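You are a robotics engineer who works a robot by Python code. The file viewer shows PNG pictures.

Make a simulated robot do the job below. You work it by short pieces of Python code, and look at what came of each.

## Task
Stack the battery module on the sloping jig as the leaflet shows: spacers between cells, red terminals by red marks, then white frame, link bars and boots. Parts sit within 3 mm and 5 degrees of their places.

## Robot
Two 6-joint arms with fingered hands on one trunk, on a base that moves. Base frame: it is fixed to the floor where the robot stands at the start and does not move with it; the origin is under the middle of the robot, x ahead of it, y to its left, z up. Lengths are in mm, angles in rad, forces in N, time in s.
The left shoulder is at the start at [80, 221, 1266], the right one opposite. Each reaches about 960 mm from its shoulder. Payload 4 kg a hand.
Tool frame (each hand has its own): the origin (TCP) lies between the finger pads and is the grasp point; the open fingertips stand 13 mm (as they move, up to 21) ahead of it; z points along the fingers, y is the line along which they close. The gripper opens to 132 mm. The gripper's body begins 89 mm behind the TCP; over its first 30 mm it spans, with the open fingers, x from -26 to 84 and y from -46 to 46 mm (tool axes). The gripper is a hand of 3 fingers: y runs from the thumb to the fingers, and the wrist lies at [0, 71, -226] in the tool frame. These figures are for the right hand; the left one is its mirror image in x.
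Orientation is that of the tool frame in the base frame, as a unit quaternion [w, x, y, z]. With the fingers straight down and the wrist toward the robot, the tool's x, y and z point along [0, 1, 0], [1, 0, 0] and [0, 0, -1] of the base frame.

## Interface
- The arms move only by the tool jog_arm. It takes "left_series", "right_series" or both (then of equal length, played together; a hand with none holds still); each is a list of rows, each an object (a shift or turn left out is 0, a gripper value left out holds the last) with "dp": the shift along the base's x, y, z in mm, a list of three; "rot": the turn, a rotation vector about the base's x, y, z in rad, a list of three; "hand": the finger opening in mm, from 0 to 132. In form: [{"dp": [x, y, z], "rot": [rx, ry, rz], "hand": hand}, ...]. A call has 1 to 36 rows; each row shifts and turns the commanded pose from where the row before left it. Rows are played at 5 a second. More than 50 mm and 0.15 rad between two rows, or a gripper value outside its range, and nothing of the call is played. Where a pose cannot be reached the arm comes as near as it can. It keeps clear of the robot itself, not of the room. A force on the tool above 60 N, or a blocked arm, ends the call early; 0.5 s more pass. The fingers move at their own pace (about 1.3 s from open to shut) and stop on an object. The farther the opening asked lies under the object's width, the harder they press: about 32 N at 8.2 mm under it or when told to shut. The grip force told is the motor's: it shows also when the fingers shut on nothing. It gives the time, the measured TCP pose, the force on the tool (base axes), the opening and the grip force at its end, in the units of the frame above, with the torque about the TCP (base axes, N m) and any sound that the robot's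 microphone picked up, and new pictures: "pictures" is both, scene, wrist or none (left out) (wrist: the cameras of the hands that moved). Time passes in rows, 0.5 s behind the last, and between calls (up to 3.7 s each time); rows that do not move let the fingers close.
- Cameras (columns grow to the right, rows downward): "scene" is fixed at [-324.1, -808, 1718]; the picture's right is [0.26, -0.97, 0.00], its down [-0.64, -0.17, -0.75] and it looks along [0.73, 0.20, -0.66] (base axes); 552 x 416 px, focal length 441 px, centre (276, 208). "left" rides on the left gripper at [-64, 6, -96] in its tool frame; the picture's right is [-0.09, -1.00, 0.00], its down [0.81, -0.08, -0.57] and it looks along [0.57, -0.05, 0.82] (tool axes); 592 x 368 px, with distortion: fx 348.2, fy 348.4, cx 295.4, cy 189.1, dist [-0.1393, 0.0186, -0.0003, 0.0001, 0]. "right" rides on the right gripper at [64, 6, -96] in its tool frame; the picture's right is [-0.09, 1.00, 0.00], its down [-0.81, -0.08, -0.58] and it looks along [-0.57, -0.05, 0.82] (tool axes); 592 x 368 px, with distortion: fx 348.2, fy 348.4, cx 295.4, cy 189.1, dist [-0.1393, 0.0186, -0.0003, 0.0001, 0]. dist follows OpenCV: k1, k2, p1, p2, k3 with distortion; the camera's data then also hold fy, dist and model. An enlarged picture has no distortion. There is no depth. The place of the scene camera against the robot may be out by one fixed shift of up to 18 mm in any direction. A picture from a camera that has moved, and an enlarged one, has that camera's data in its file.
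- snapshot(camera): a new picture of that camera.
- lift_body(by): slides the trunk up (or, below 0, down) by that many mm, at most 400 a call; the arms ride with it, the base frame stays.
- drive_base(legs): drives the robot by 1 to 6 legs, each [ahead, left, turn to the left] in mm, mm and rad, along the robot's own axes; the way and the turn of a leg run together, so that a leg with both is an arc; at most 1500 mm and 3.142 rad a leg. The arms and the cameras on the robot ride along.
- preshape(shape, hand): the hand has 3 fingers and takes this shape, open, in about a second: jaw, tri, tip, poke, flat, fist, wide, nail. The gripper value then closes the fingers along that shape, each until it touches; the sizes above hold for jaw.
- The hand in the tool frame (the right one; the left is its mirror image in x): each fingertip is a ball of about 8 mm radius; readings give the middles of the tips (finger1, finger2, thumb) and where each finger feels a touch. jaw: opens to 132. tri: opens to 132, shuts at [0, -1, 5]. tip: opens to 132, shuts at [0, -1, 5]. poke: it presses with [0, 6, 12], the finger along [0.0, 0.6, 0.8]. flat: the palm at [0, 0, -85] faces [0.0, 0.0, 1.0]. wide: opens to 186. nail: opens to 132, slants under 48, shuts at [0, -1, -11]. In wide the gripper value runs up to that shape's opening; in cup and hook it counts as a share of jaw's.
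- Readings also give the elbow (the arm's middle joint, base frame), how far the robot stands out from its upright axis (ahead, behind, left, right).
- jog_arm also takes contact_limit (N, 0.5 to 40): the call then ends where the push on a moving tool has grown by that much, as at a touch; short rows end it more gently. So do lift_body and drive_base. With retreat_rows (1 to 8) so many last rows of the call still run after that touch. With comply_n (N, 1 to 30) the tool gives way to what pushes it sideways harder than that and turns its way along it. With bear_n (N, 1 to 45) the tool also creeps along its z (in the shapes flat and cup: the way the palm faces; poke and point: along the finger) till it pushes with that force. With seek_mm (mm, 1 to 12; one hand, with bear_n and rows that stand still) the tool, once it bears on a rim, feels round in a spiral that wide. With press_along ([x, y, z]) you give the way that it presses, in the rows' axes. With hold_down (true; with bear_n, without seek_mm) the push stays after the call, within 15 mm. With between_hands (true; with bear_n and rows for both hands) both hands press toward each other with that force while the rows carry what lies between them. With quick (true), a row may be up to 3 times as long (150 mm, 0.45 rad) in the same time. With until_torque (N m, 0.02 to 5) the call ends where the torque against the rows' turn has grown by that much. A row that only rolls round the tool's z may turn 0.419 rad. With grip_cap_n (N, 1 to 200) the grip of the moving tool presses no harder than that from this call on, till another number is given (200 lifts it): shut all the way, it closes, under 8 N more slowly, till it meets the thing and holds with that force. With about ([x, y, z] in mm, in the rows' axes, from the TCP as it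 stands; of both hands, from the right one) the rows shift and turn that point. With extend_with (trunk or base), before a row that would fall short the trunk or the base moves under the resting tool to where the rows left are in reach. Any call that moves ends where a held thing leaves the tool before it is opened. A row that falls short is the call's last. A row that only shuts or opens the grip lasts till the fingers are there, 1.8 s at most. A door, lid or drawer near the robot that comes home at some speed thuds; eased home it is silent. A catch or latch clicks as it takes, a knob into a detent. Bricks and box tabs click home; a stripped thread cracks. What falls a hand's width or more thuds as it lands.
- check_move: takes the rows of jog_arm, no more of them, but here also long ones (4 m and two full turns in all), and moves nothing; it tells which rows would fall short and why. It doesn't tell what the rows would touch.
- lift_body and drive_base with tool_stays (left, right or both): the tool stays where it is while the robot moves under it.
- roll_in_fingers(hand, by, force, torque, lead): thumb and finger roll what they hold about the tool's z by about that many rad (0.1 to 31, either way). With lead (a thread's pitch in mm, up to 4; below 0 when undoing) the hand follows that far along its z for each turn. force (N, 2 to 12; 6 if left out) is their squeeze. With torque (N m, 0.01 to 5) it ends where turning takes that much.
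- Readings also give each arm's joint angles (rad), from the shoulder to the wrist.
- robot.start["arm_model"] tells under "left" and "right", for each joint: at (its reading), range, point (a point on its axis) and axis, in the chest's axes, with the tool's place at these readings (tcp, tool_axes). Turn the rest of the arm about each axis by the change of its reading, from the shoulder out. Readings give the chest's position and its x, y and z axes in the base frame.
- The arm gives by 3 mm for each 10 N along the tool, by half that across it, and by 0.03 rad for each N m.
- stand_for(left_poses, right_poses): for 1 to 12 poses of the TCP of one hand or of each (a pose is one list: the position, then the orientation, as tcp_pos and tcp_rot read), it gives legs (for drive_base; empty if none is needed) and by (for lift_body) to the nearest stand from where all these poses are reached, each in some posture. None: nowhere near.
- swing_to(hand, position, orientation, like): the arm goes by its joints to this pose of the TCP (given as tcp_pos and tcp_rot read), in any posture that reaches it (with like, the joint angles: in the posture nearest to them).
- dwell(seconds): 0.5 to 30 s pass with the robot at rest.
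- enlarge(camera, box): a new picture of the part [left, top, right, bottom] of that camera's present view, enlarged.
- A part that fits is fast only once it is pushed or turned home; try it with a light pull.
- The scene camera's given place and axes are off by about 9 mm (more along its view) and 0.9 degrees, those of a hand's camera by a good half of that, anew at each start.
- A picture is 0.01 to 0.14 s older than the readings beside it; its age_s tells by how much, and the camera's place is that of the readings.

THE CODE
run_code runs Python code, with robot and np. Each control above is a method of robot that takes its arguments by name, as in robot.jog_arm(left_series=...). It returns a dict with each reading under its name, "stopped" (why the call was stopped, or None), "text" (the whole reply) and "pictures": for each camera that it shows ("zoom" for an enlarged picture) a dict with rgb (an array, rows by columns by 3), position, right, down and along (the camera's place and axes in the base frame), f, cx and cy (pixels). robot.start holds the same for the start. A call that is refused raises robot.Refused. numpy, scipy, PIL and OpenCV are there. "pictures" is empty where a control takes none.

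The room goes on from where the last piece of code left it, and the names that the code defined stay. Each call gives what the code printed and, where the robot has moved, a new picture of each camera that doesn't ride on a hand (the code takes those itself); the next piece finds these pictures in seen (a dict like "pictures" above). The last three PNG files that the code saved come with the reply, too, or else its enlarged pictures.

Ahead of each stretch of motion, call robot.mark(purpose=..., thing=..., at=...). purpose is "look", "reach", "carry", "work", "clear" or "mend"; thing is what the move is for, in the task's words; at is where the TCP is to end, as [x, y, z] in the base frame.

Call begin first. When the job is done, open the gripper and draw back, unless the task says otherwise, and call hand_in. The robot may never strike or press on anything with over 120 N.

Request:
begin()

```text
The code runs in /workdir/runs/start0.
time_s: 0.0
left_tcp_pos: [688.4, 443.5, 734.6]
left_tcp_rot: [0.104, 0.685, 0.685, 0.224]
left_ft_force: [-0.5, -0.5, -0.9]
left_moment: [-0.02, -0.01, 0.0]
left_opening: 131.8
left_gripper_force: 0.1
left_shape: jaw
left_fingertips: [[-12.2, 73.6, 5.0], [11.8, 73.8, 5.3], [0.0, -75.5, 4.1]]
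left_joint angles: [0.311, 0.634, 0.0, 0.993, -0.22, -1.796, -0.283]
left_elbow: [322.1, 296.7, 984.2]
right_tcp_pos: [242.6, -237.6, 1323.5]
right_tcp_rot: [-0.001, 0.707, 0.707, -0.001]
right_ft_force: [-0.5, -0.3, 0.4]
right_moment: [-0.02, -0.02, 0.01]
right_opening: 131.8
right_gripper_force: 0.0
right_shape: jaw
right_fingertips: [[12.6, 74.2, 4.9], [-11.3, 74.0, 3.9], [-0.3, -75.2, 4.2]]
right_joint angles: [0.075, 1.398, 0.0, 2.293, 0.051, 1.897, -0.042]
right_elbow: [456.1, -247.5, 1237.6]
trunk travel left (down, up): [-518.0, 322.0]
robot x, y, heading: [1.1, -3.0, -0.003]
stands out: [769.0, 290.0, 465.0, 301.0]
chest position: [4.9, 1.1, 1264.1]
chest axes: [[1.0, 0.0, -0.0032], [0.0, 1.0, -0.0004], [0.0032, 0.0004, 1.0]]
at 0 s; pictures: scene
```

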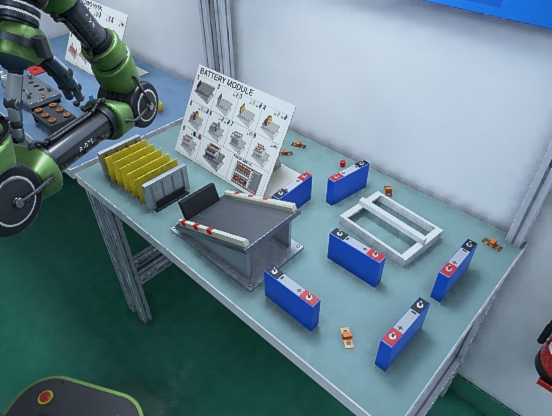

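```python
from PIL import Image
import json
print({k:(v if k not in('pictures','arm_model','text') else '...') for k,v in robot.start.items()})
print(robot.start['arm_model'])
p=robot.start['pictures']
for k,v in p.items():
    print(k,{a:b for a,b in v.items() if a!='rgb'})
def save(pic,name,scale=1):
    im=Image.fromarray(np.asarray(pic['rgb']).astype(np.uint8))
    if scale!=1: im=im.resize((int(im.width*scale),int(im.height*scale)),Image.LANCZOS)
    im.save(name)
r=robot.enlarge(camera='scene',box=[170,60,305,200])
z=r['pictures']['zoom'];print({a:b for a,b in z.items() if a!='rgb'}, z['rgb'].shape)
save(z,'leaf.png')
r=robot.snapshot(camera='left'); save(r['pictures']['left'],'l.png')
r=robot.snapshot(camera='right'); save(r['pictures']['right'],'r.png')
```

```text
{'stopped': None, 'text': '...', 'time_s': 0.0, 'left_tcp_pos': [688.4, 443.5, 734.6], 'left_tcp_rot': [0.104, 0.685, 0.685, 0.224], 'left_ft_force': [-0.5, -0.5, -0.9], 'left_moment': [-0.02, -0.01, 0.0], 'left_opening': 131.8, 'left_gripper_force': 0.1, 'left_shape': 'jaw', 'left_fingertips': [[-12.2, 73.6, 5.0], [11.8, 73.8, 5.3], [0.0, -75.5, 4.1]], 'left_joint angles': [0.311, 0.634, 0.0, 0.993, -0.22, -1.796, -0.283], 'left_elbow': [322.1, 296.7, 984.2], 'right_tcp_pos': [242.6, -237.6, 1323.5], 'right_tcp_rot': [-0.001, 0.707, 0.707, -0.001], 'right_ft_force': [-0.5, -0.3, 0.4], 'right_moment': [-0.02, -0.02, 0.01], 'right_opening': 131.8, 'right_gripper_force': 0.0, 'right_shape': 'jaw', 'right_fingertips': [[12.6, 74.2, 4.9], [-11.3, 74.0, 3.9], [-0.3, -75.2, 4.2]], 'right_joint angles': [0.075, 1.398, 0.0, 2.293, 0.051, 1.897, -0.042], 'right_elbow': [456.1, -247.5, 1237.6], 'trunk travel left (down, up)': [-518.0, 322.0], 'robot x, y, heading': [1.1, -3.0, -0.003], 'stands out': [769.0, 290.0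, 465.0, 301.0], 'chest position': [4.9, 1.1, 1264.1], 'chest axes': [[1.0, 0.0, -0.0032], [0.0, 1.0, -0.0004], [0.0032, 0.0004, 1.0]], 'pictures': '...', 'arm_model': '...'}
{'left': {'at': [0.31049, 0.63303, 0.0, 0.99379, -0.22044, -1.79559, -0.28274], 'range': [[-1.8675, 1.8675], [-1.15192, 2.16421], [0.0, 0.0], [0.03491, 2.56563], [-2.86234, 2.86234], [-2.00713, 2.00713], [-3.00197, 3.00197]], 'point': [[75.6, 220.3, 104.1], [75.9, 220.3, 0.5], [139.6, 240.7, -90.0], [317.2, 297.6, -278.6], [423.4, 331.6, -310.0], [644.4, 402.6, -296.2], [628.8, 413.2, -363.6]], 'axis': [[-0.0032, -0.0004, 1.0], [0.3055, -0.9522, 0.0006], [0.0, 0.0, 0.0], [0.3055, -0.9522, 0.0006], [-0.9505, -0.305, -0.0592], [0.3105, -0.9253, -0.2177], [0.2232, -0.1516, 0.9629]], 'slides': [False, False, False, False, False, False, False], 'tcp': [684.2, 442.5, -525.8], 'tool_axes': [[-0.0404, 0.9855, 0.1645], [0.8895, -0.0396, 0.4551], [0.4551, 0.1647, -0.8751]]}, 'right': {'at': [0.07557, 1.39766, 0.0, 2.29284, 0.05114, 1.89787, -0.04171], 'range': [[-1.8675, 1.8675], [-1.15192, 2.16421], [0.0, 0.0], [0.03491, 2.56563], [-2.86234, 2.86234], [-2.00713, 2.00713], [-3.00197, 3.00197]], 'point': [[75.6, -221.4, 103.9], [75.9, -221.3, 0.3], [186.5, -229.7, -18.7], [450.9, -249.7, -25.7], [425.8, -247.9, 87.4], [304.2, -238.8, 285.4], [259.5, -238.8, 231.5]], 'axis': [[0.0032, 0.0004, -1.0], [-0.0755, -0.9971, -0.0006], [0.0, 0.0, 0.0], [-0.0755, -0.9971, -0.0006], [-0.523, 0.039, 0.8515], [-0.0319, -0.9991, 0.0262], [-0.6386, 0.0002, -0.7695]], 'slides': [False, False, False, False, False, False, False], 'tcp': [234.7, -238.7, 59.4], 'tool_axes': [[-0.0001, 1.0, 0.0004], [1.0, 0.0001, 0.0055], [0.0055, 0.0004, -1.0]]}}
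scene {'position': array([-324.1, -808. , 1718. ]), 'right': array([ 0.2602, -0.9656,  0.    ]), 'down': array([-0.6376, -0.1718, -0.7509]), 'along': array([ 0.7251,  0.1954, -0.6604]), 'f': 441.4, 'cx': 276.0, 'cy': 208.0, 'age_s': 0.128}
right {'position': array([ 249.9, -173. , 1420.7]), 'right': array([ 0.9958, -0.092 , -0.0016]), 'down': array([-0.0744, -0.8143,  0.5756]), 'along': array([-0.0542, -0.5731, -0.8177]), 'f': 348.2, 'cx': 295.4, 'cy': 189.1, 'fy': 348.4, 'dist': array([-1.393e-01,  1.860e-02, -3.000e-04,  1.000e-04,  0.000e+00]), 'model': 'radial', 'age_s': 0.126}
left {'position': array([653. , 364.3, 811.3]), 'right': array([-0.8848, -0.053 , -0.4629]), 'down': array([-0.3591,  0.7107,  0.6049]), 'along': array([ 0.297 ,  0.7014, -0.6479]), 'f': 348.2, 'cx': 295.4, 'cy': 189.1, 'fy': 348.4, 'dist': array([-1.393e-01,  1.860e-02, -3.000e-04,  1.000e-04,  0.000e+00]), 'model': 'radial', 'age_s': 0.106}
{'position': array([-324.1, -808. , 1718. ]), 'right': array([ 0.2602, -0.9656,  0.    ]), 'down': array([-0.6376, -0.1718, -0.7509]), 'along': array([ 0.7251,  0.1954, -0.6604]), 'f': 1311.5, 'cx': 390.4, 'cy': 439.8, 'age_s': 0.128} (416, 552, 3)
at 0 s; pictures: leaf.png, l.png, r.png
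```

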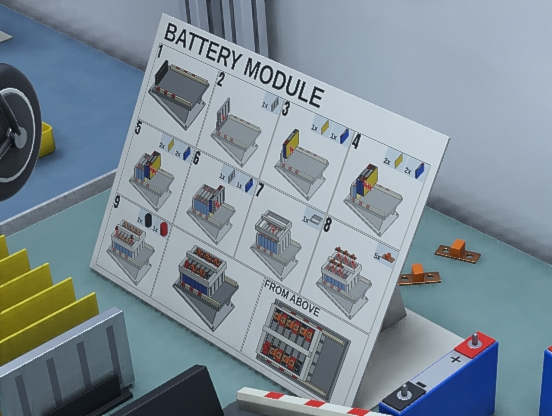

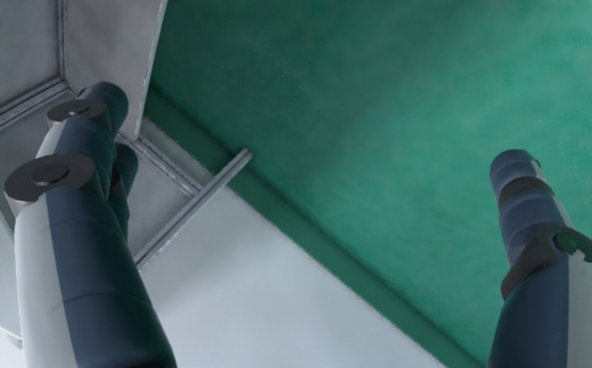

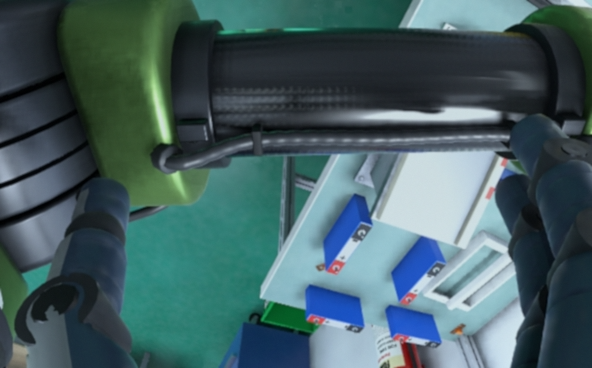

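```python
def zoom(box,name,cam='scene',scale=2):
    r=robot.enlarge(camera=cam,box=box)
    z=r['pictures']['zoom']; save(z,name,scale); return z
z1=zoom([190,70,260,122],'a.png')
z2=zoom([230,90,300,142],'b.png')
z3=zoom([175,105,245,157],'c.png')
```

```text
at 0 s; pictures: a.png, b.png, c.png
```

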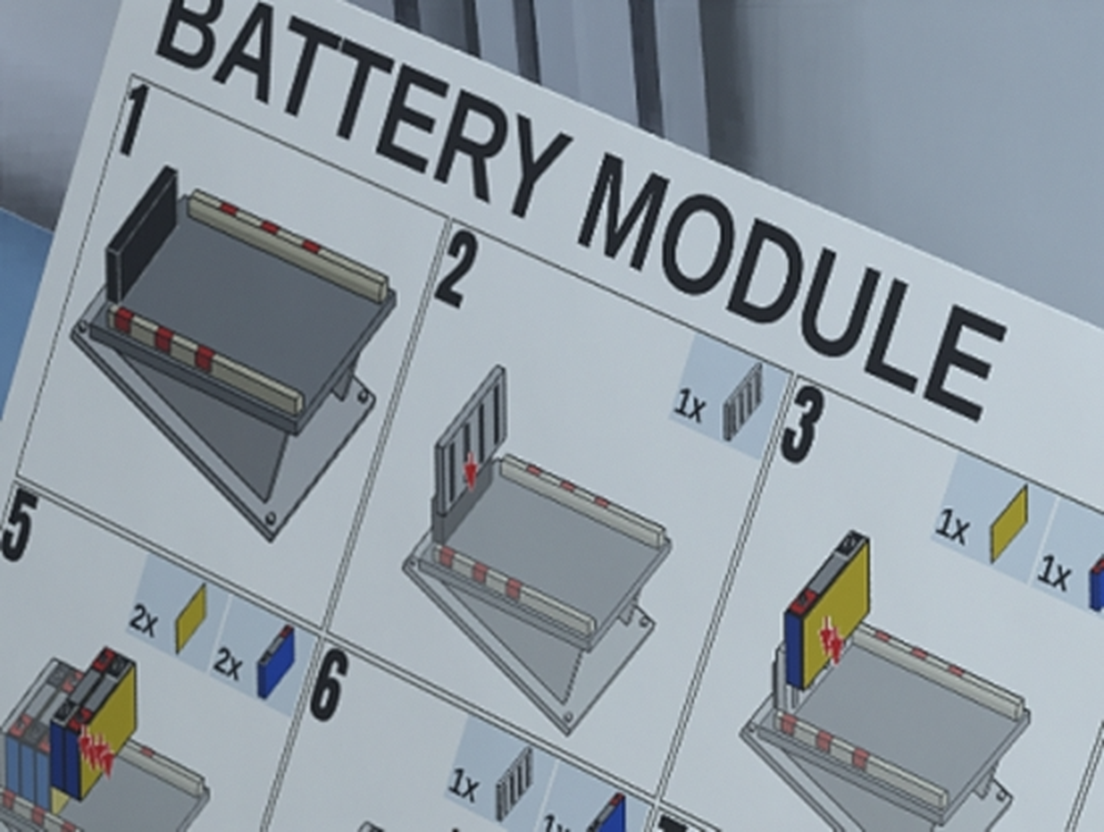

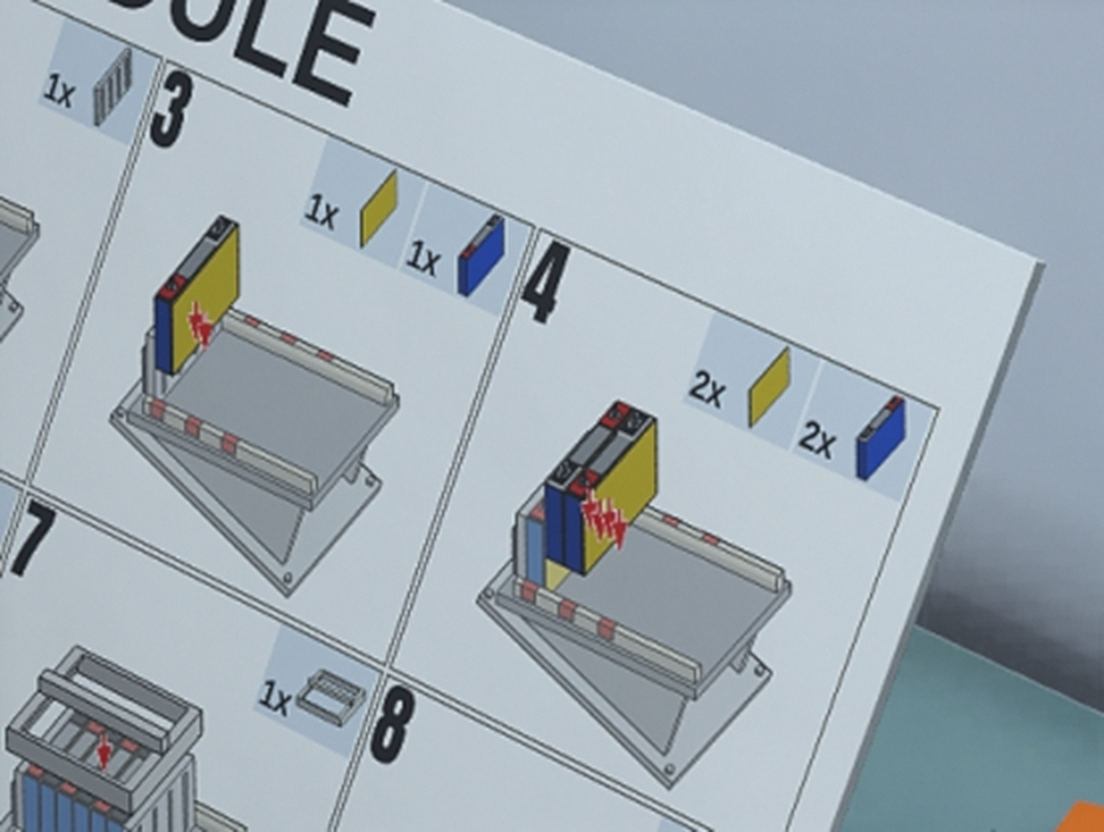

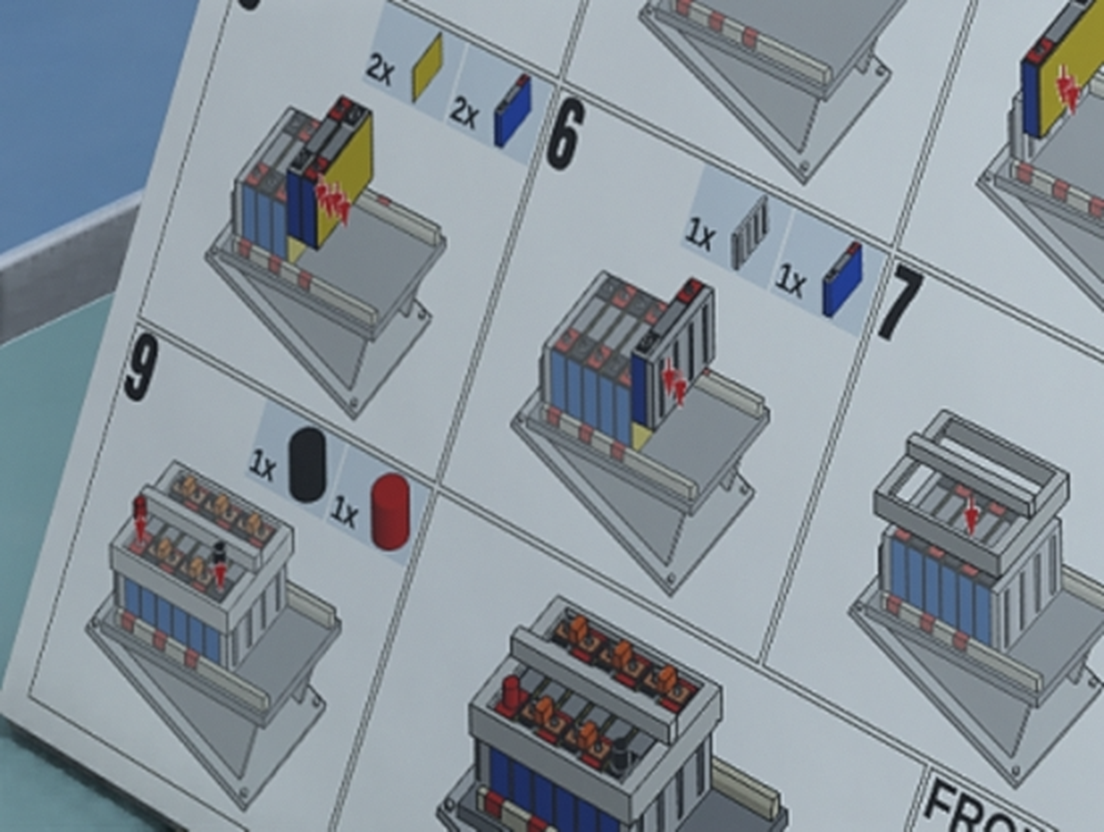

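```python
z1=zoom([220,115,290,167],'a.png')
z2=zoom([195,140,275,200],'b.png')
z3=zoom([165,175,315,295],'c.png')
```

```text
at 0 s; pictures: a.png, b.png, c.png
```

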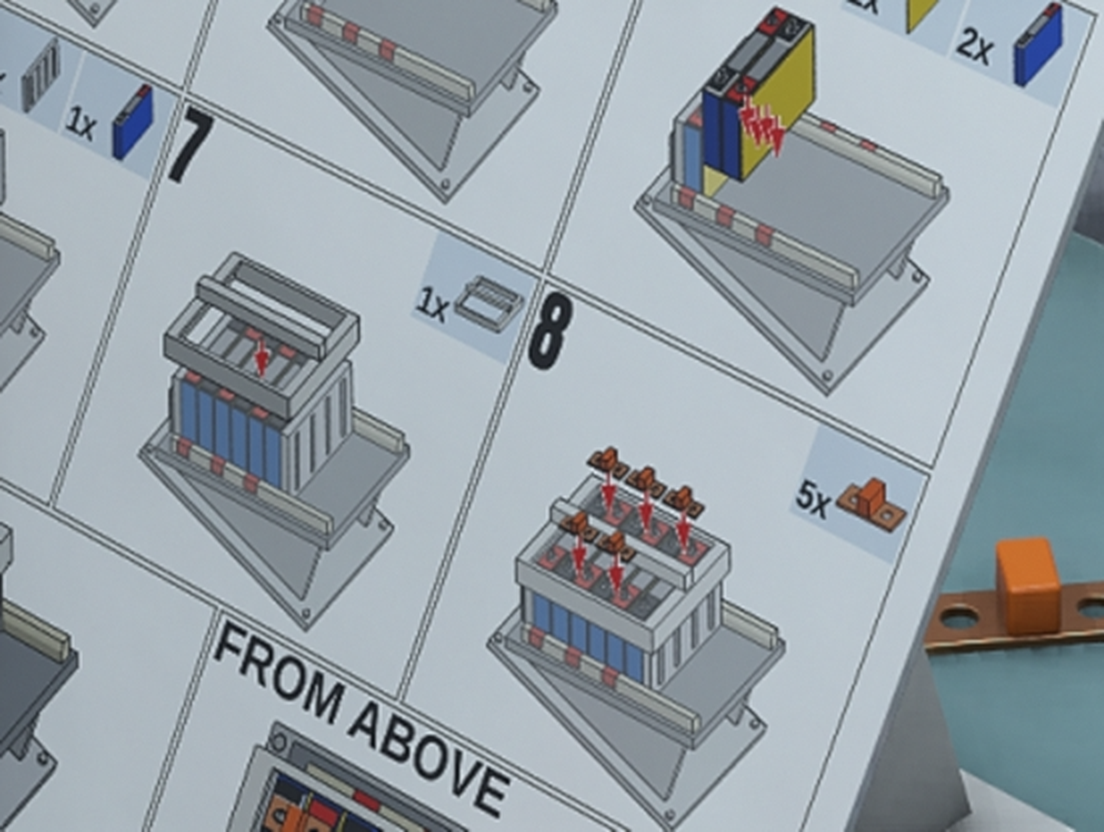

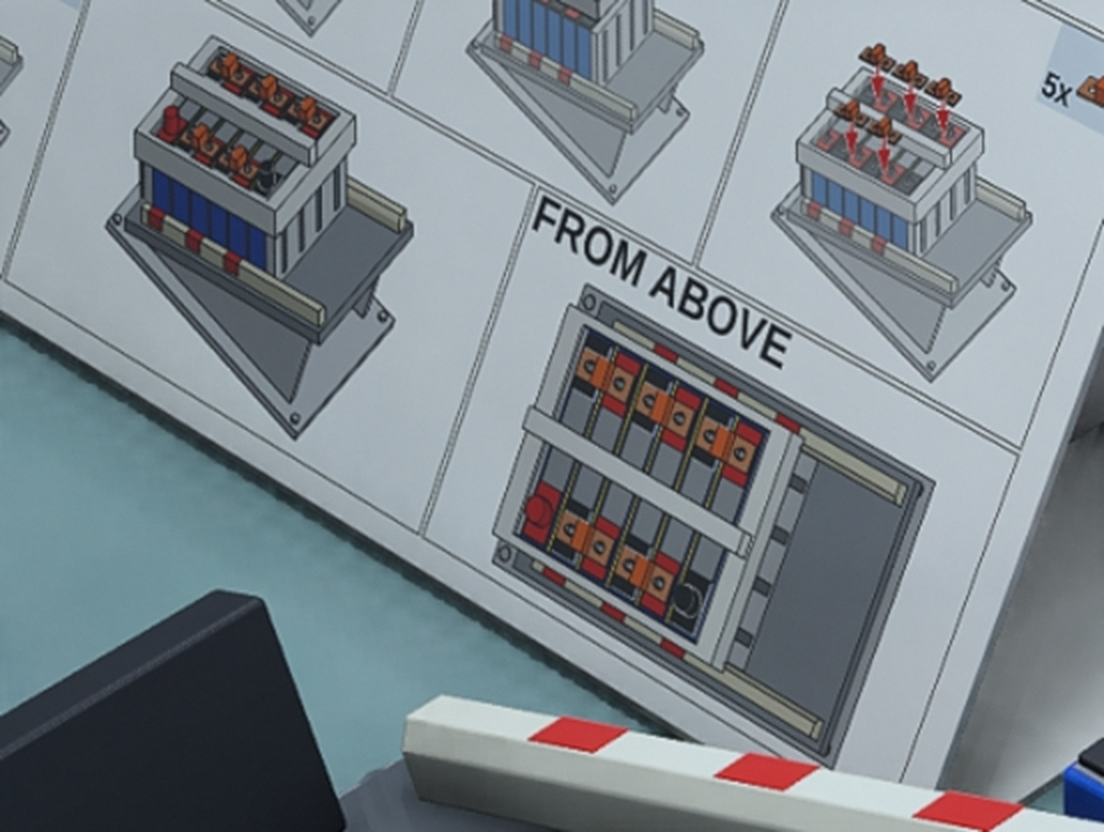

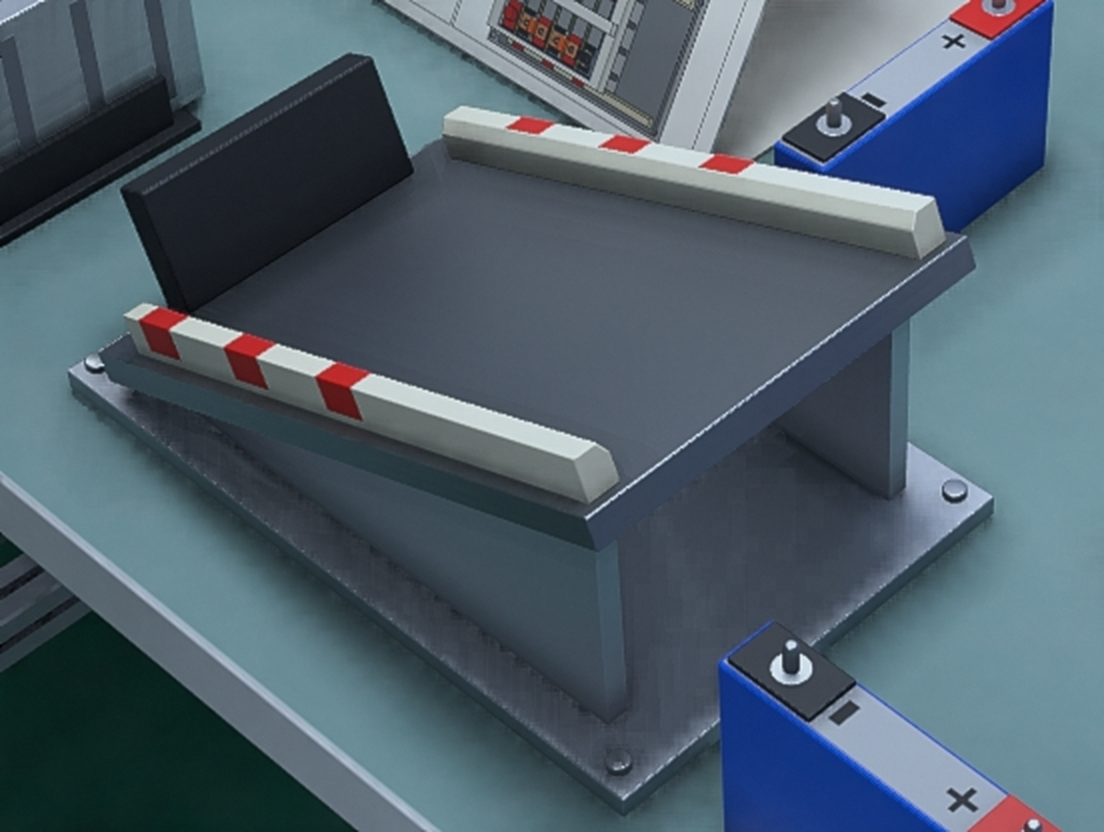

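```python
z1=zoom([90,125,210,215],'a.png')
z2=zoom([265,125,405,230],'b.png')
z3=zoom([325,170,525,320],'c.png')
```

```text
at 0 s; pictures: a.png, b.png, c.png
```

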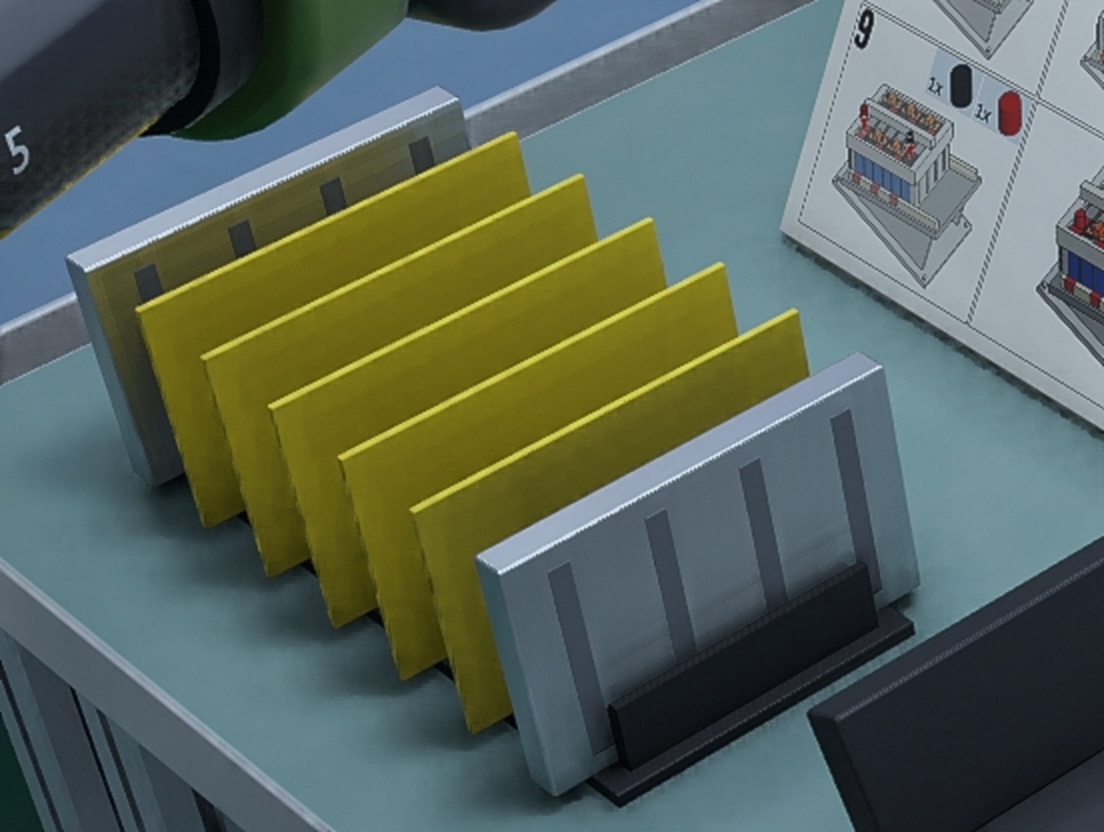

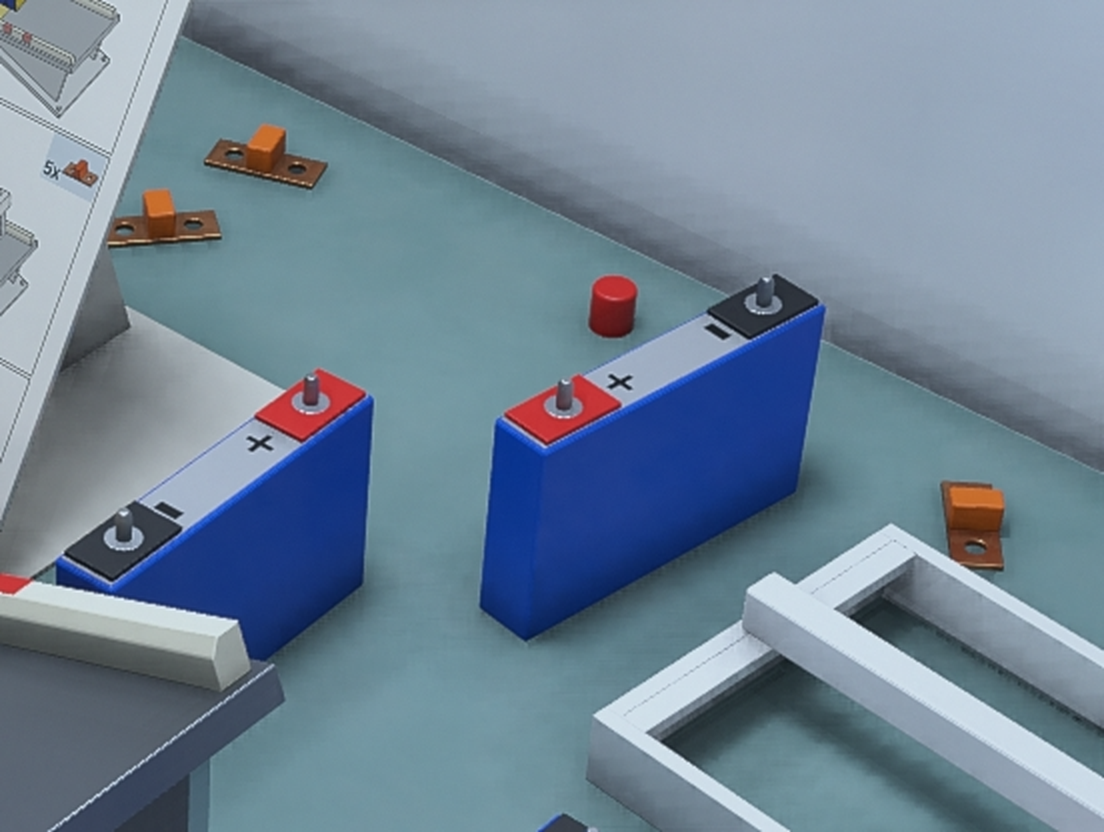

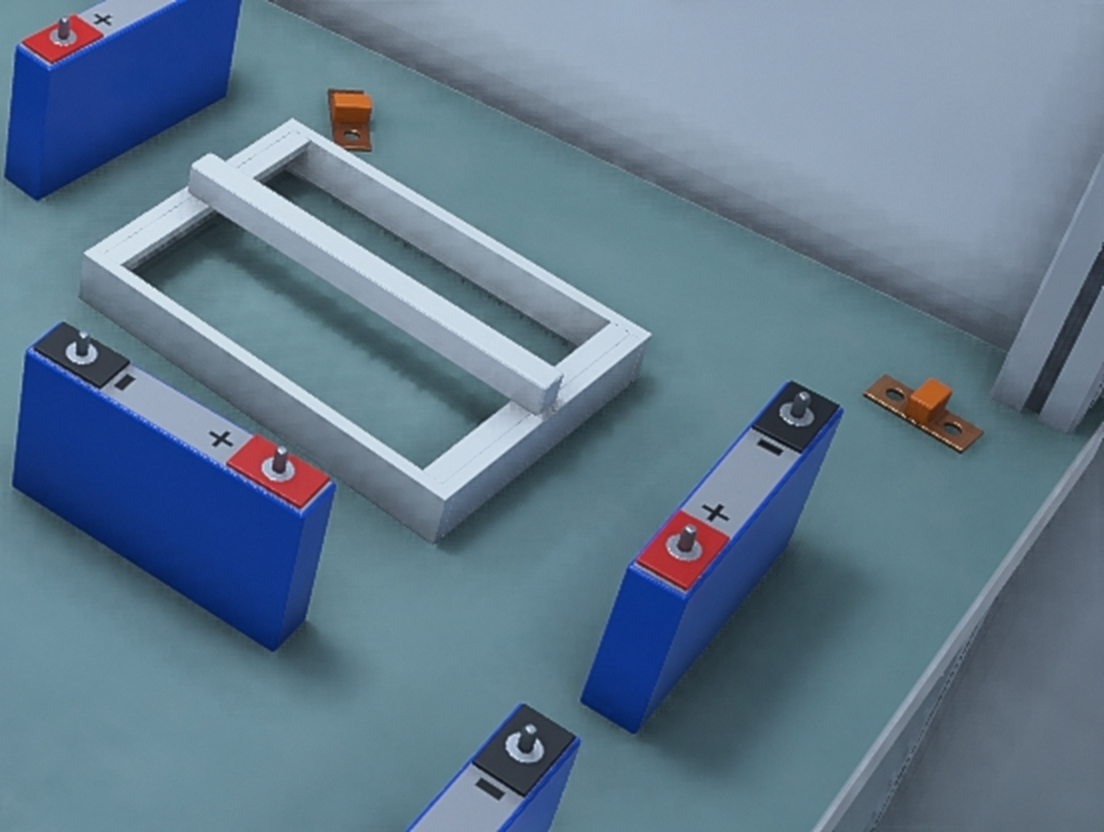

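```python
z1=zoom([255,240,445,385],'a.png')
z2=zoom([0,0,240,180],'b.png')
r=robot.snapshot(camera='scene'); save(r['pictures']['scene'],'c.png',2.5)
```

```text
at 0 s; pictures: a.png, b.png, c.png
```

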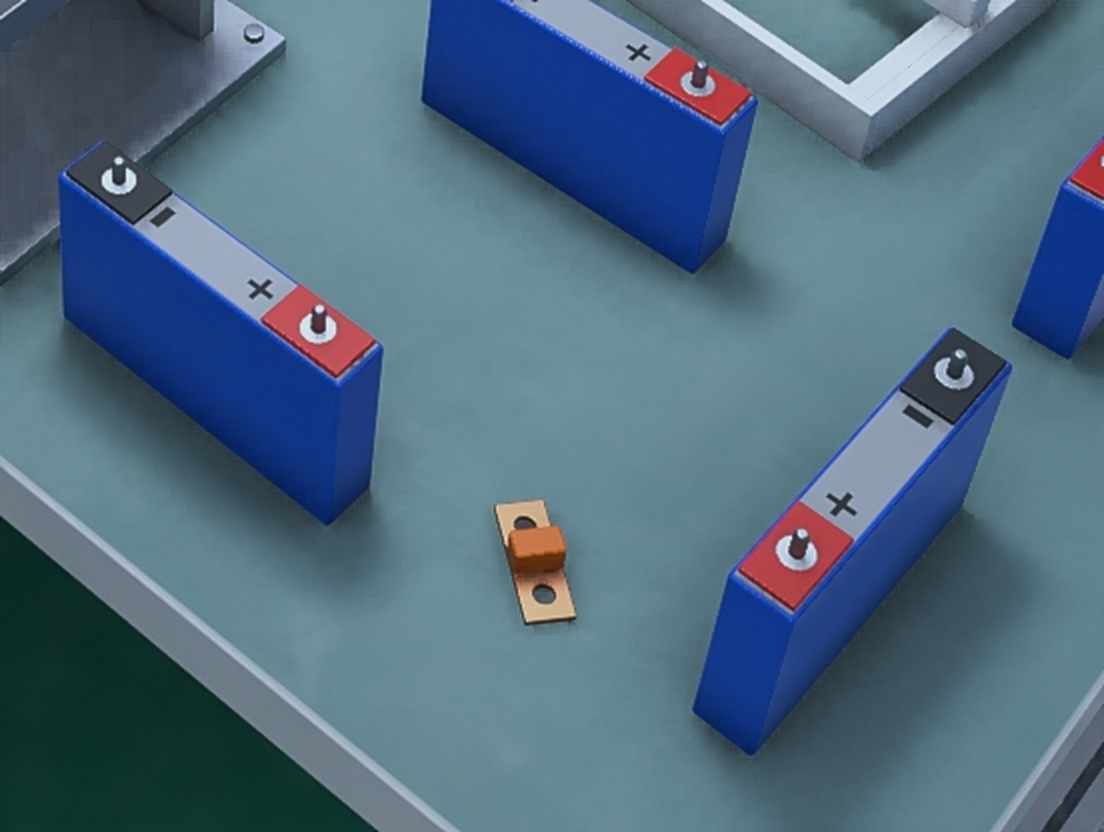

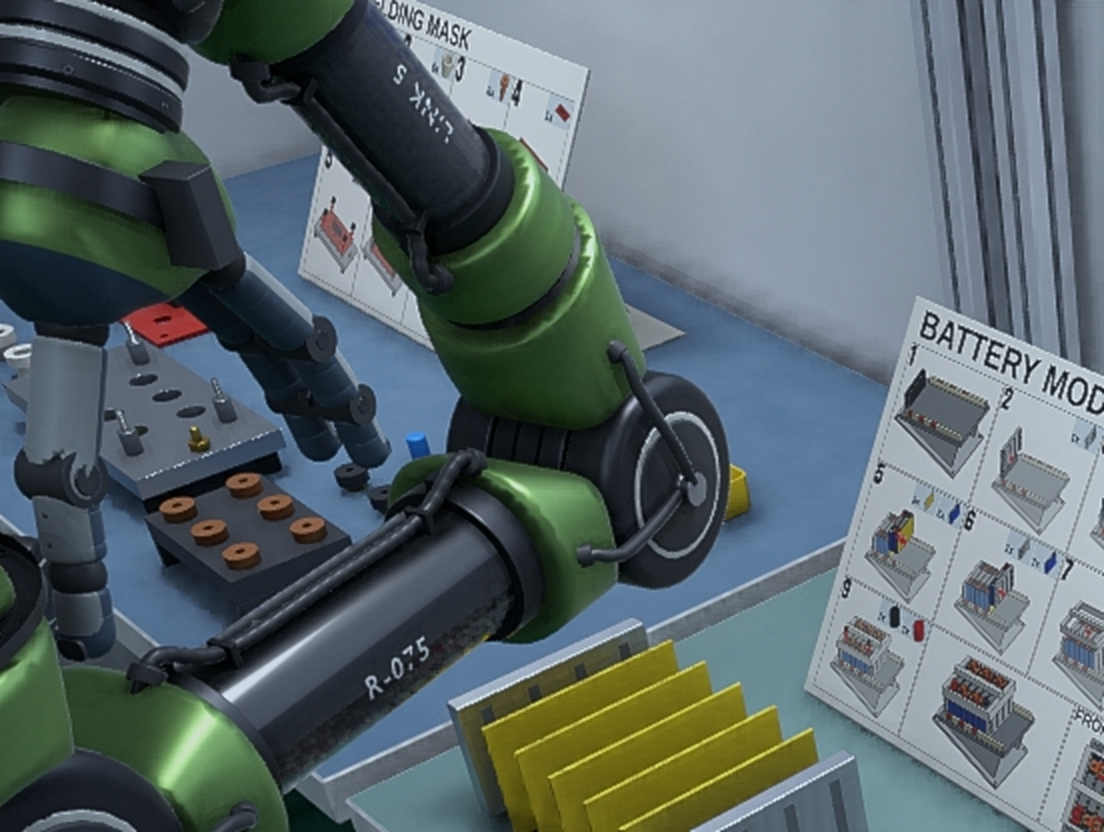

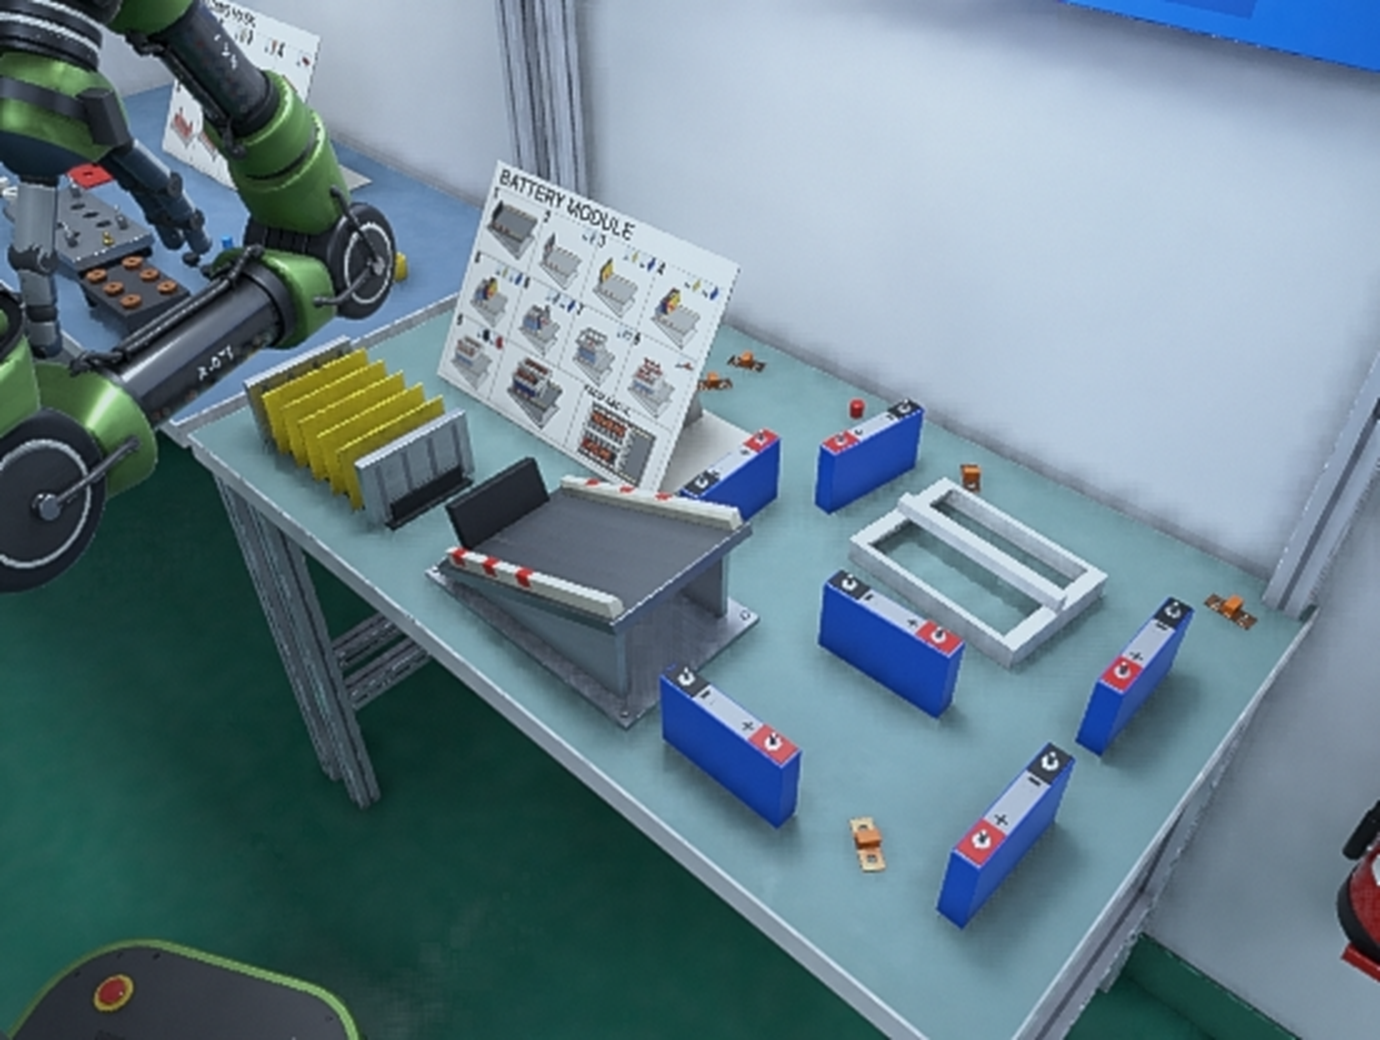

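```python
PIC={}
def zoom(box,name,cam='scene',scale=2):
    r=robot.enlarge(camera=cam,box=box)
    z=r['pictures']['zoom']; save(z,name+'.png',scale); z=dict(z); z['scale']=scale; PIC[name]=z; return z
zoom([255,180,485,368],'R0a','right')
zoom([330,140,520,260],'R0b','right')
zoom([390,0,592,120],'R0c','right')
print({a:b for a,b in PIC['R0a'].items() if a!='rgb'},PIC['R0a']['rgb'].shape)
```

```text
{'position': array([ 249.9, -173. , 1420.7]), 'right': array([ 0.9958, -0.092 , -0.0016]), 'down': array([-0.0744, -0.8143,  0.5756]), 'along': array([-0.0542, -0.5731, -0.8177]), 'f': 634.0, 'cx': 145.7, 'cy': 17.1, 'age_s': 0.126, 'scale': 2} (373, 592, 3)
at 0 s; pictures: R0a.png, R0b.png, R0c.png
```

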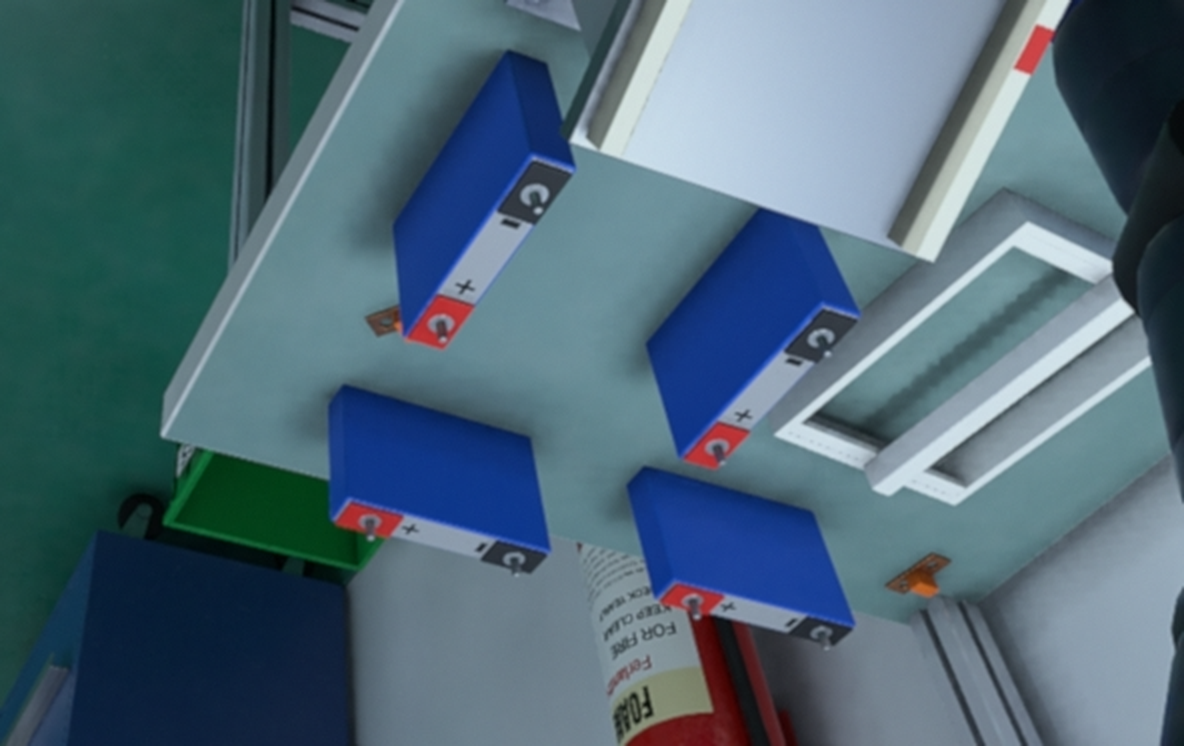

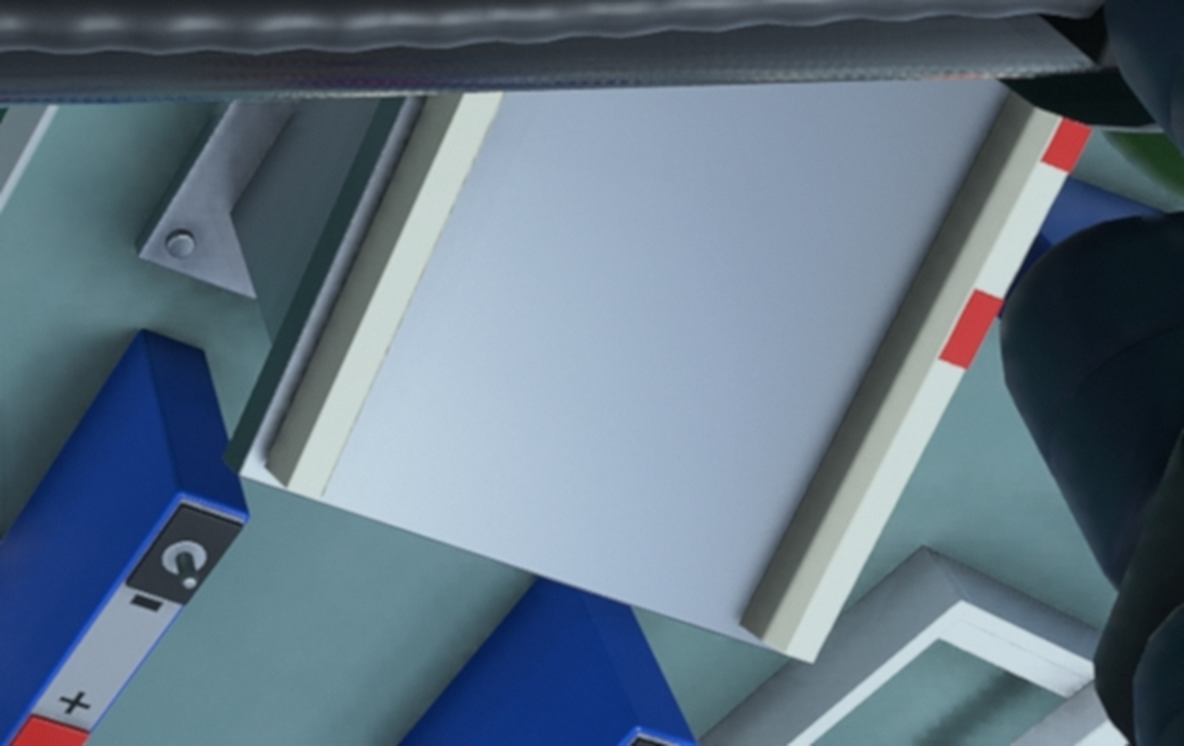

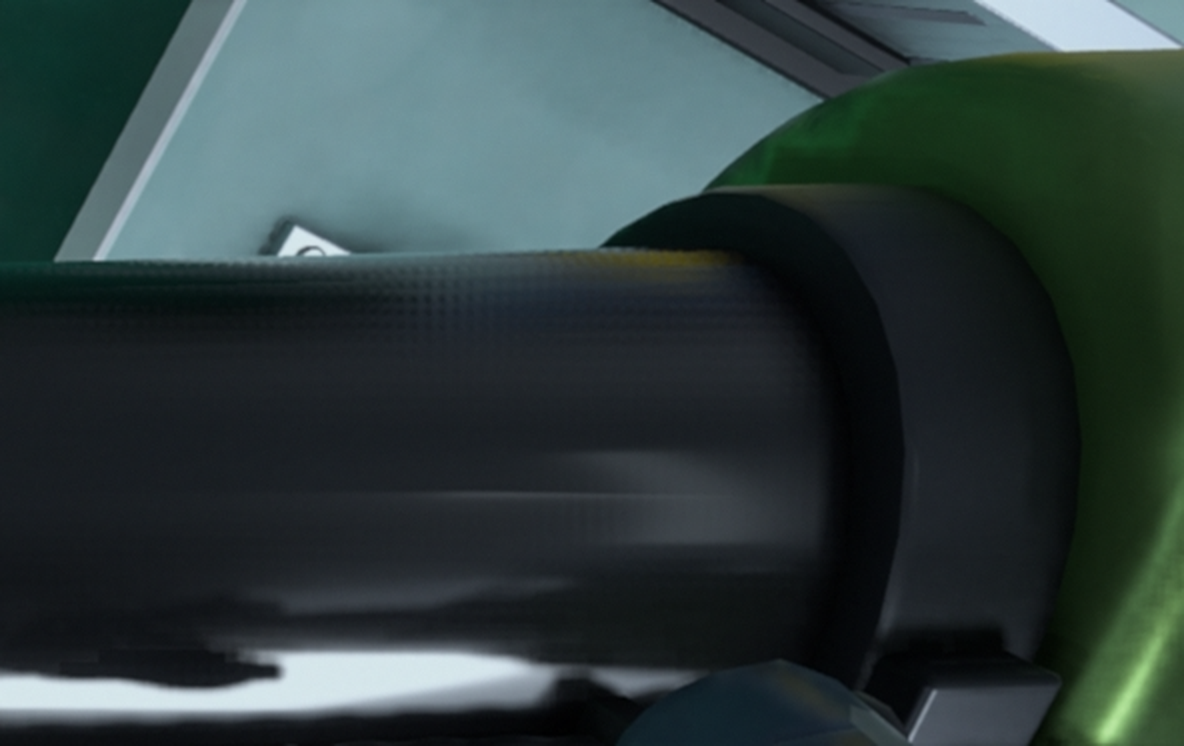

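```python
import cv2
from scipy.spatial.transform import Rotation as Rot
from scipy.optimize import least_squares
np.set_printoptions(precision=2,suppress=True,linewidth=150)
for n,b in dict(Sjig=[165,175,315,295],Srack=[90,125,210,215],Sfar=[265,125,405,230],Sframe=[325,170,525,320],Snear=[255,240,445,385]).items():
    r=robot.enlarge(camera='scene',box=b); z=dict(r['pictures']['zoom']); z['scale']=2; PIC[n]=z
    print(n,z['f'],z['cx'],z['cy'],z['rgb'].shape)
def ray(p,uv):
    if isinstance(p,str): p=PIC[p]
    s=p.get('scale',1); u,v=uv[0]/s,uv[1]/s
    x=(u-p['cx'])/p['f']; y=(v-p['cy'])/p.get('fy',p['f'])
    if 'dist' in p and p['dist'] is not None:
        x,y=cv2.undistortPoints(np.array([[[x,y]]],float),np.eye(3),np.array(p['dist'],float))[0,0]
    d=x*np.array(p['right'])+y*np.array(p['down'])+np.array(p['along'])
    return np.array(p['position'],float),d/np.linalg.norm(d)
def tri(*obs):
    A=np.zeros((3,3));b=np.zeros(3);rs=[]
    for n,uv in obs:
        o,d=ray(n,uv);M=np.eye(3)-np.outer(d,d);A+=M;b+=M@o;rs.append((o,M))
    X=np.linalg.solve(A,b)
    return X,[round(float(np.linalg.norm(M@(X-o))),1) for o,M in rs]
def onz(n,uv,z):
    o,d=ray(n,uv);return o+d*(z-o[2])/d[2]
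M0={
'c1_blk':(('Snear',(119,180)),('R0a',(535,196))),
'c1_red':(('Snear',(318,328)),('R0a',(441,325))),
'c2_blk':(('Sframe',(81,352)),('R0a',(821,339))),
'c2_red':(('Sframe',(277,468)),('R0a',(717,449))),
'c3_red':(('Snear',(797,554)),('R0a',(370,522))),
'c3_blk':(('Snear',(953,375)),('R0a',(515,558))),
'c4_red':(('Sframe',(685,547)),('R0a',(694,602))),
'c4_blk':(('Sframe',(797,412)),('R0a',(821,632))),
'c1_bot':(('Snear',(64,318)),('R0a',(509,50))),
'c1_bot2':(('Snear',(329,524)),('R0a',(394,228))),
'c3_bot':(('Snear',(693,711)),('R0a',(344,385))),
'c4_bot':(('Sframe',(581,702)),('R0a',(644,466))),
'c2_bot':(('Sframe',(275,652)),('R0a',(647,344))),
'fr_a':(('Sframe',(83,255)),('R0b',(962,600))),
'fr_b':(('Sframe',(445,501)),('R0a',(776,434))),
'fr_c':(('Sframe',(651,336)),('R0a',(956,504))),
'bolt':(('Sjig',(618,762)),('R0b',(181,243))),
'deck_n':(('Sjig',(587,517)),('R0b',(241,474))),
'rail_n_out':(('Sjig',(575,461)),('R0b',(288,486))),
'rail_n_in':(('Sjig',(601,440)),('R0b',(323,496))),
'rail_f_in':(('Sjig',(909,211)),('R0b',(786,655))),
'rail_f_out':(('Sjig',(934,195)),('R0b',(814,662))),
}
for k,o in M0.items(): print(k,*tri(*o))
Image.fromarray(np.zeros((8,8,3),np.uint8)).save('x.png')
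```

```text
Sjig 1530.1 400.8 114.4 (416, 552, 3)
Srack 2030.4 855.6 382.8 (416, 552, 3)
Sfar 1740.3 43.4 328.3 (416, 552, 3)
Sframe 1218.2 -135.2 105.9 (416, 552, 3)
Snear 1266.3 63.7 -91.8 (416, 552, 3)
c1_blk [ 331.42 -630.07  927.28] [3.7, 3.7]
c1_red [ 280.12 -723.69  927.15] [3.9, 3.9]
c2_blk [ 496.84 -756.68  926.29] [3.0, 3.0]
c2_red [ 447.23 -851.48  926.68] [3.3, 3.3]
c3_red [ 229.3  -909.13  925.07] [4.3, 4.3]
c3_blk [ 324.44 -961.03  923.49] [3.9, 3.9]
c4_red [  449.2  -1024.61   924.12] [3.5, 3.5]
c4_blk [  544.74 -1075.02   923.24] [2.1, 2.1]
c1_bot [ 330.65 -605.94  830.04] [4.3, 4.3]
c1_bot2 [ 258.66 -737.99  831.73] [4.3, 4.3]
c3_bot [ 216.38 -887.95  829.73] [4.8, 4.8]
c4_bot [  434.76 -1003.32   827.87] [3.6, 3.6]
c2_bot [ 427.65 -867.33  827.74] [3.7, 3.7]
fr_a [ 639.5  -741.95  858.59] [3.4, 3.4]
fr_b [ 514.29 -933.98  857.23] [3.6, 3.6]
fr_c [  656.61 -1029.54   856.08] [3.3, 3.3]
bolt [ 342.24 -561.82  841.89] [3.4, 3.4]
deck_n [ 339.88 -556.73  971.75] [3.1, 3.1]
rail_n_out [ 350.26 -549.79  986.39] [3.1, 3.1]
rail_n_in [ 360.94 -554.98  986.47] [2.4, 2.4]
rail_f_in [ 501.25 -627.71  988.72] [3.5, 3.5]
rail_f_out [ 512.22 -634.    987.4 ] [2.4, 2.4]
at 0 s; pictures: x.png
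```

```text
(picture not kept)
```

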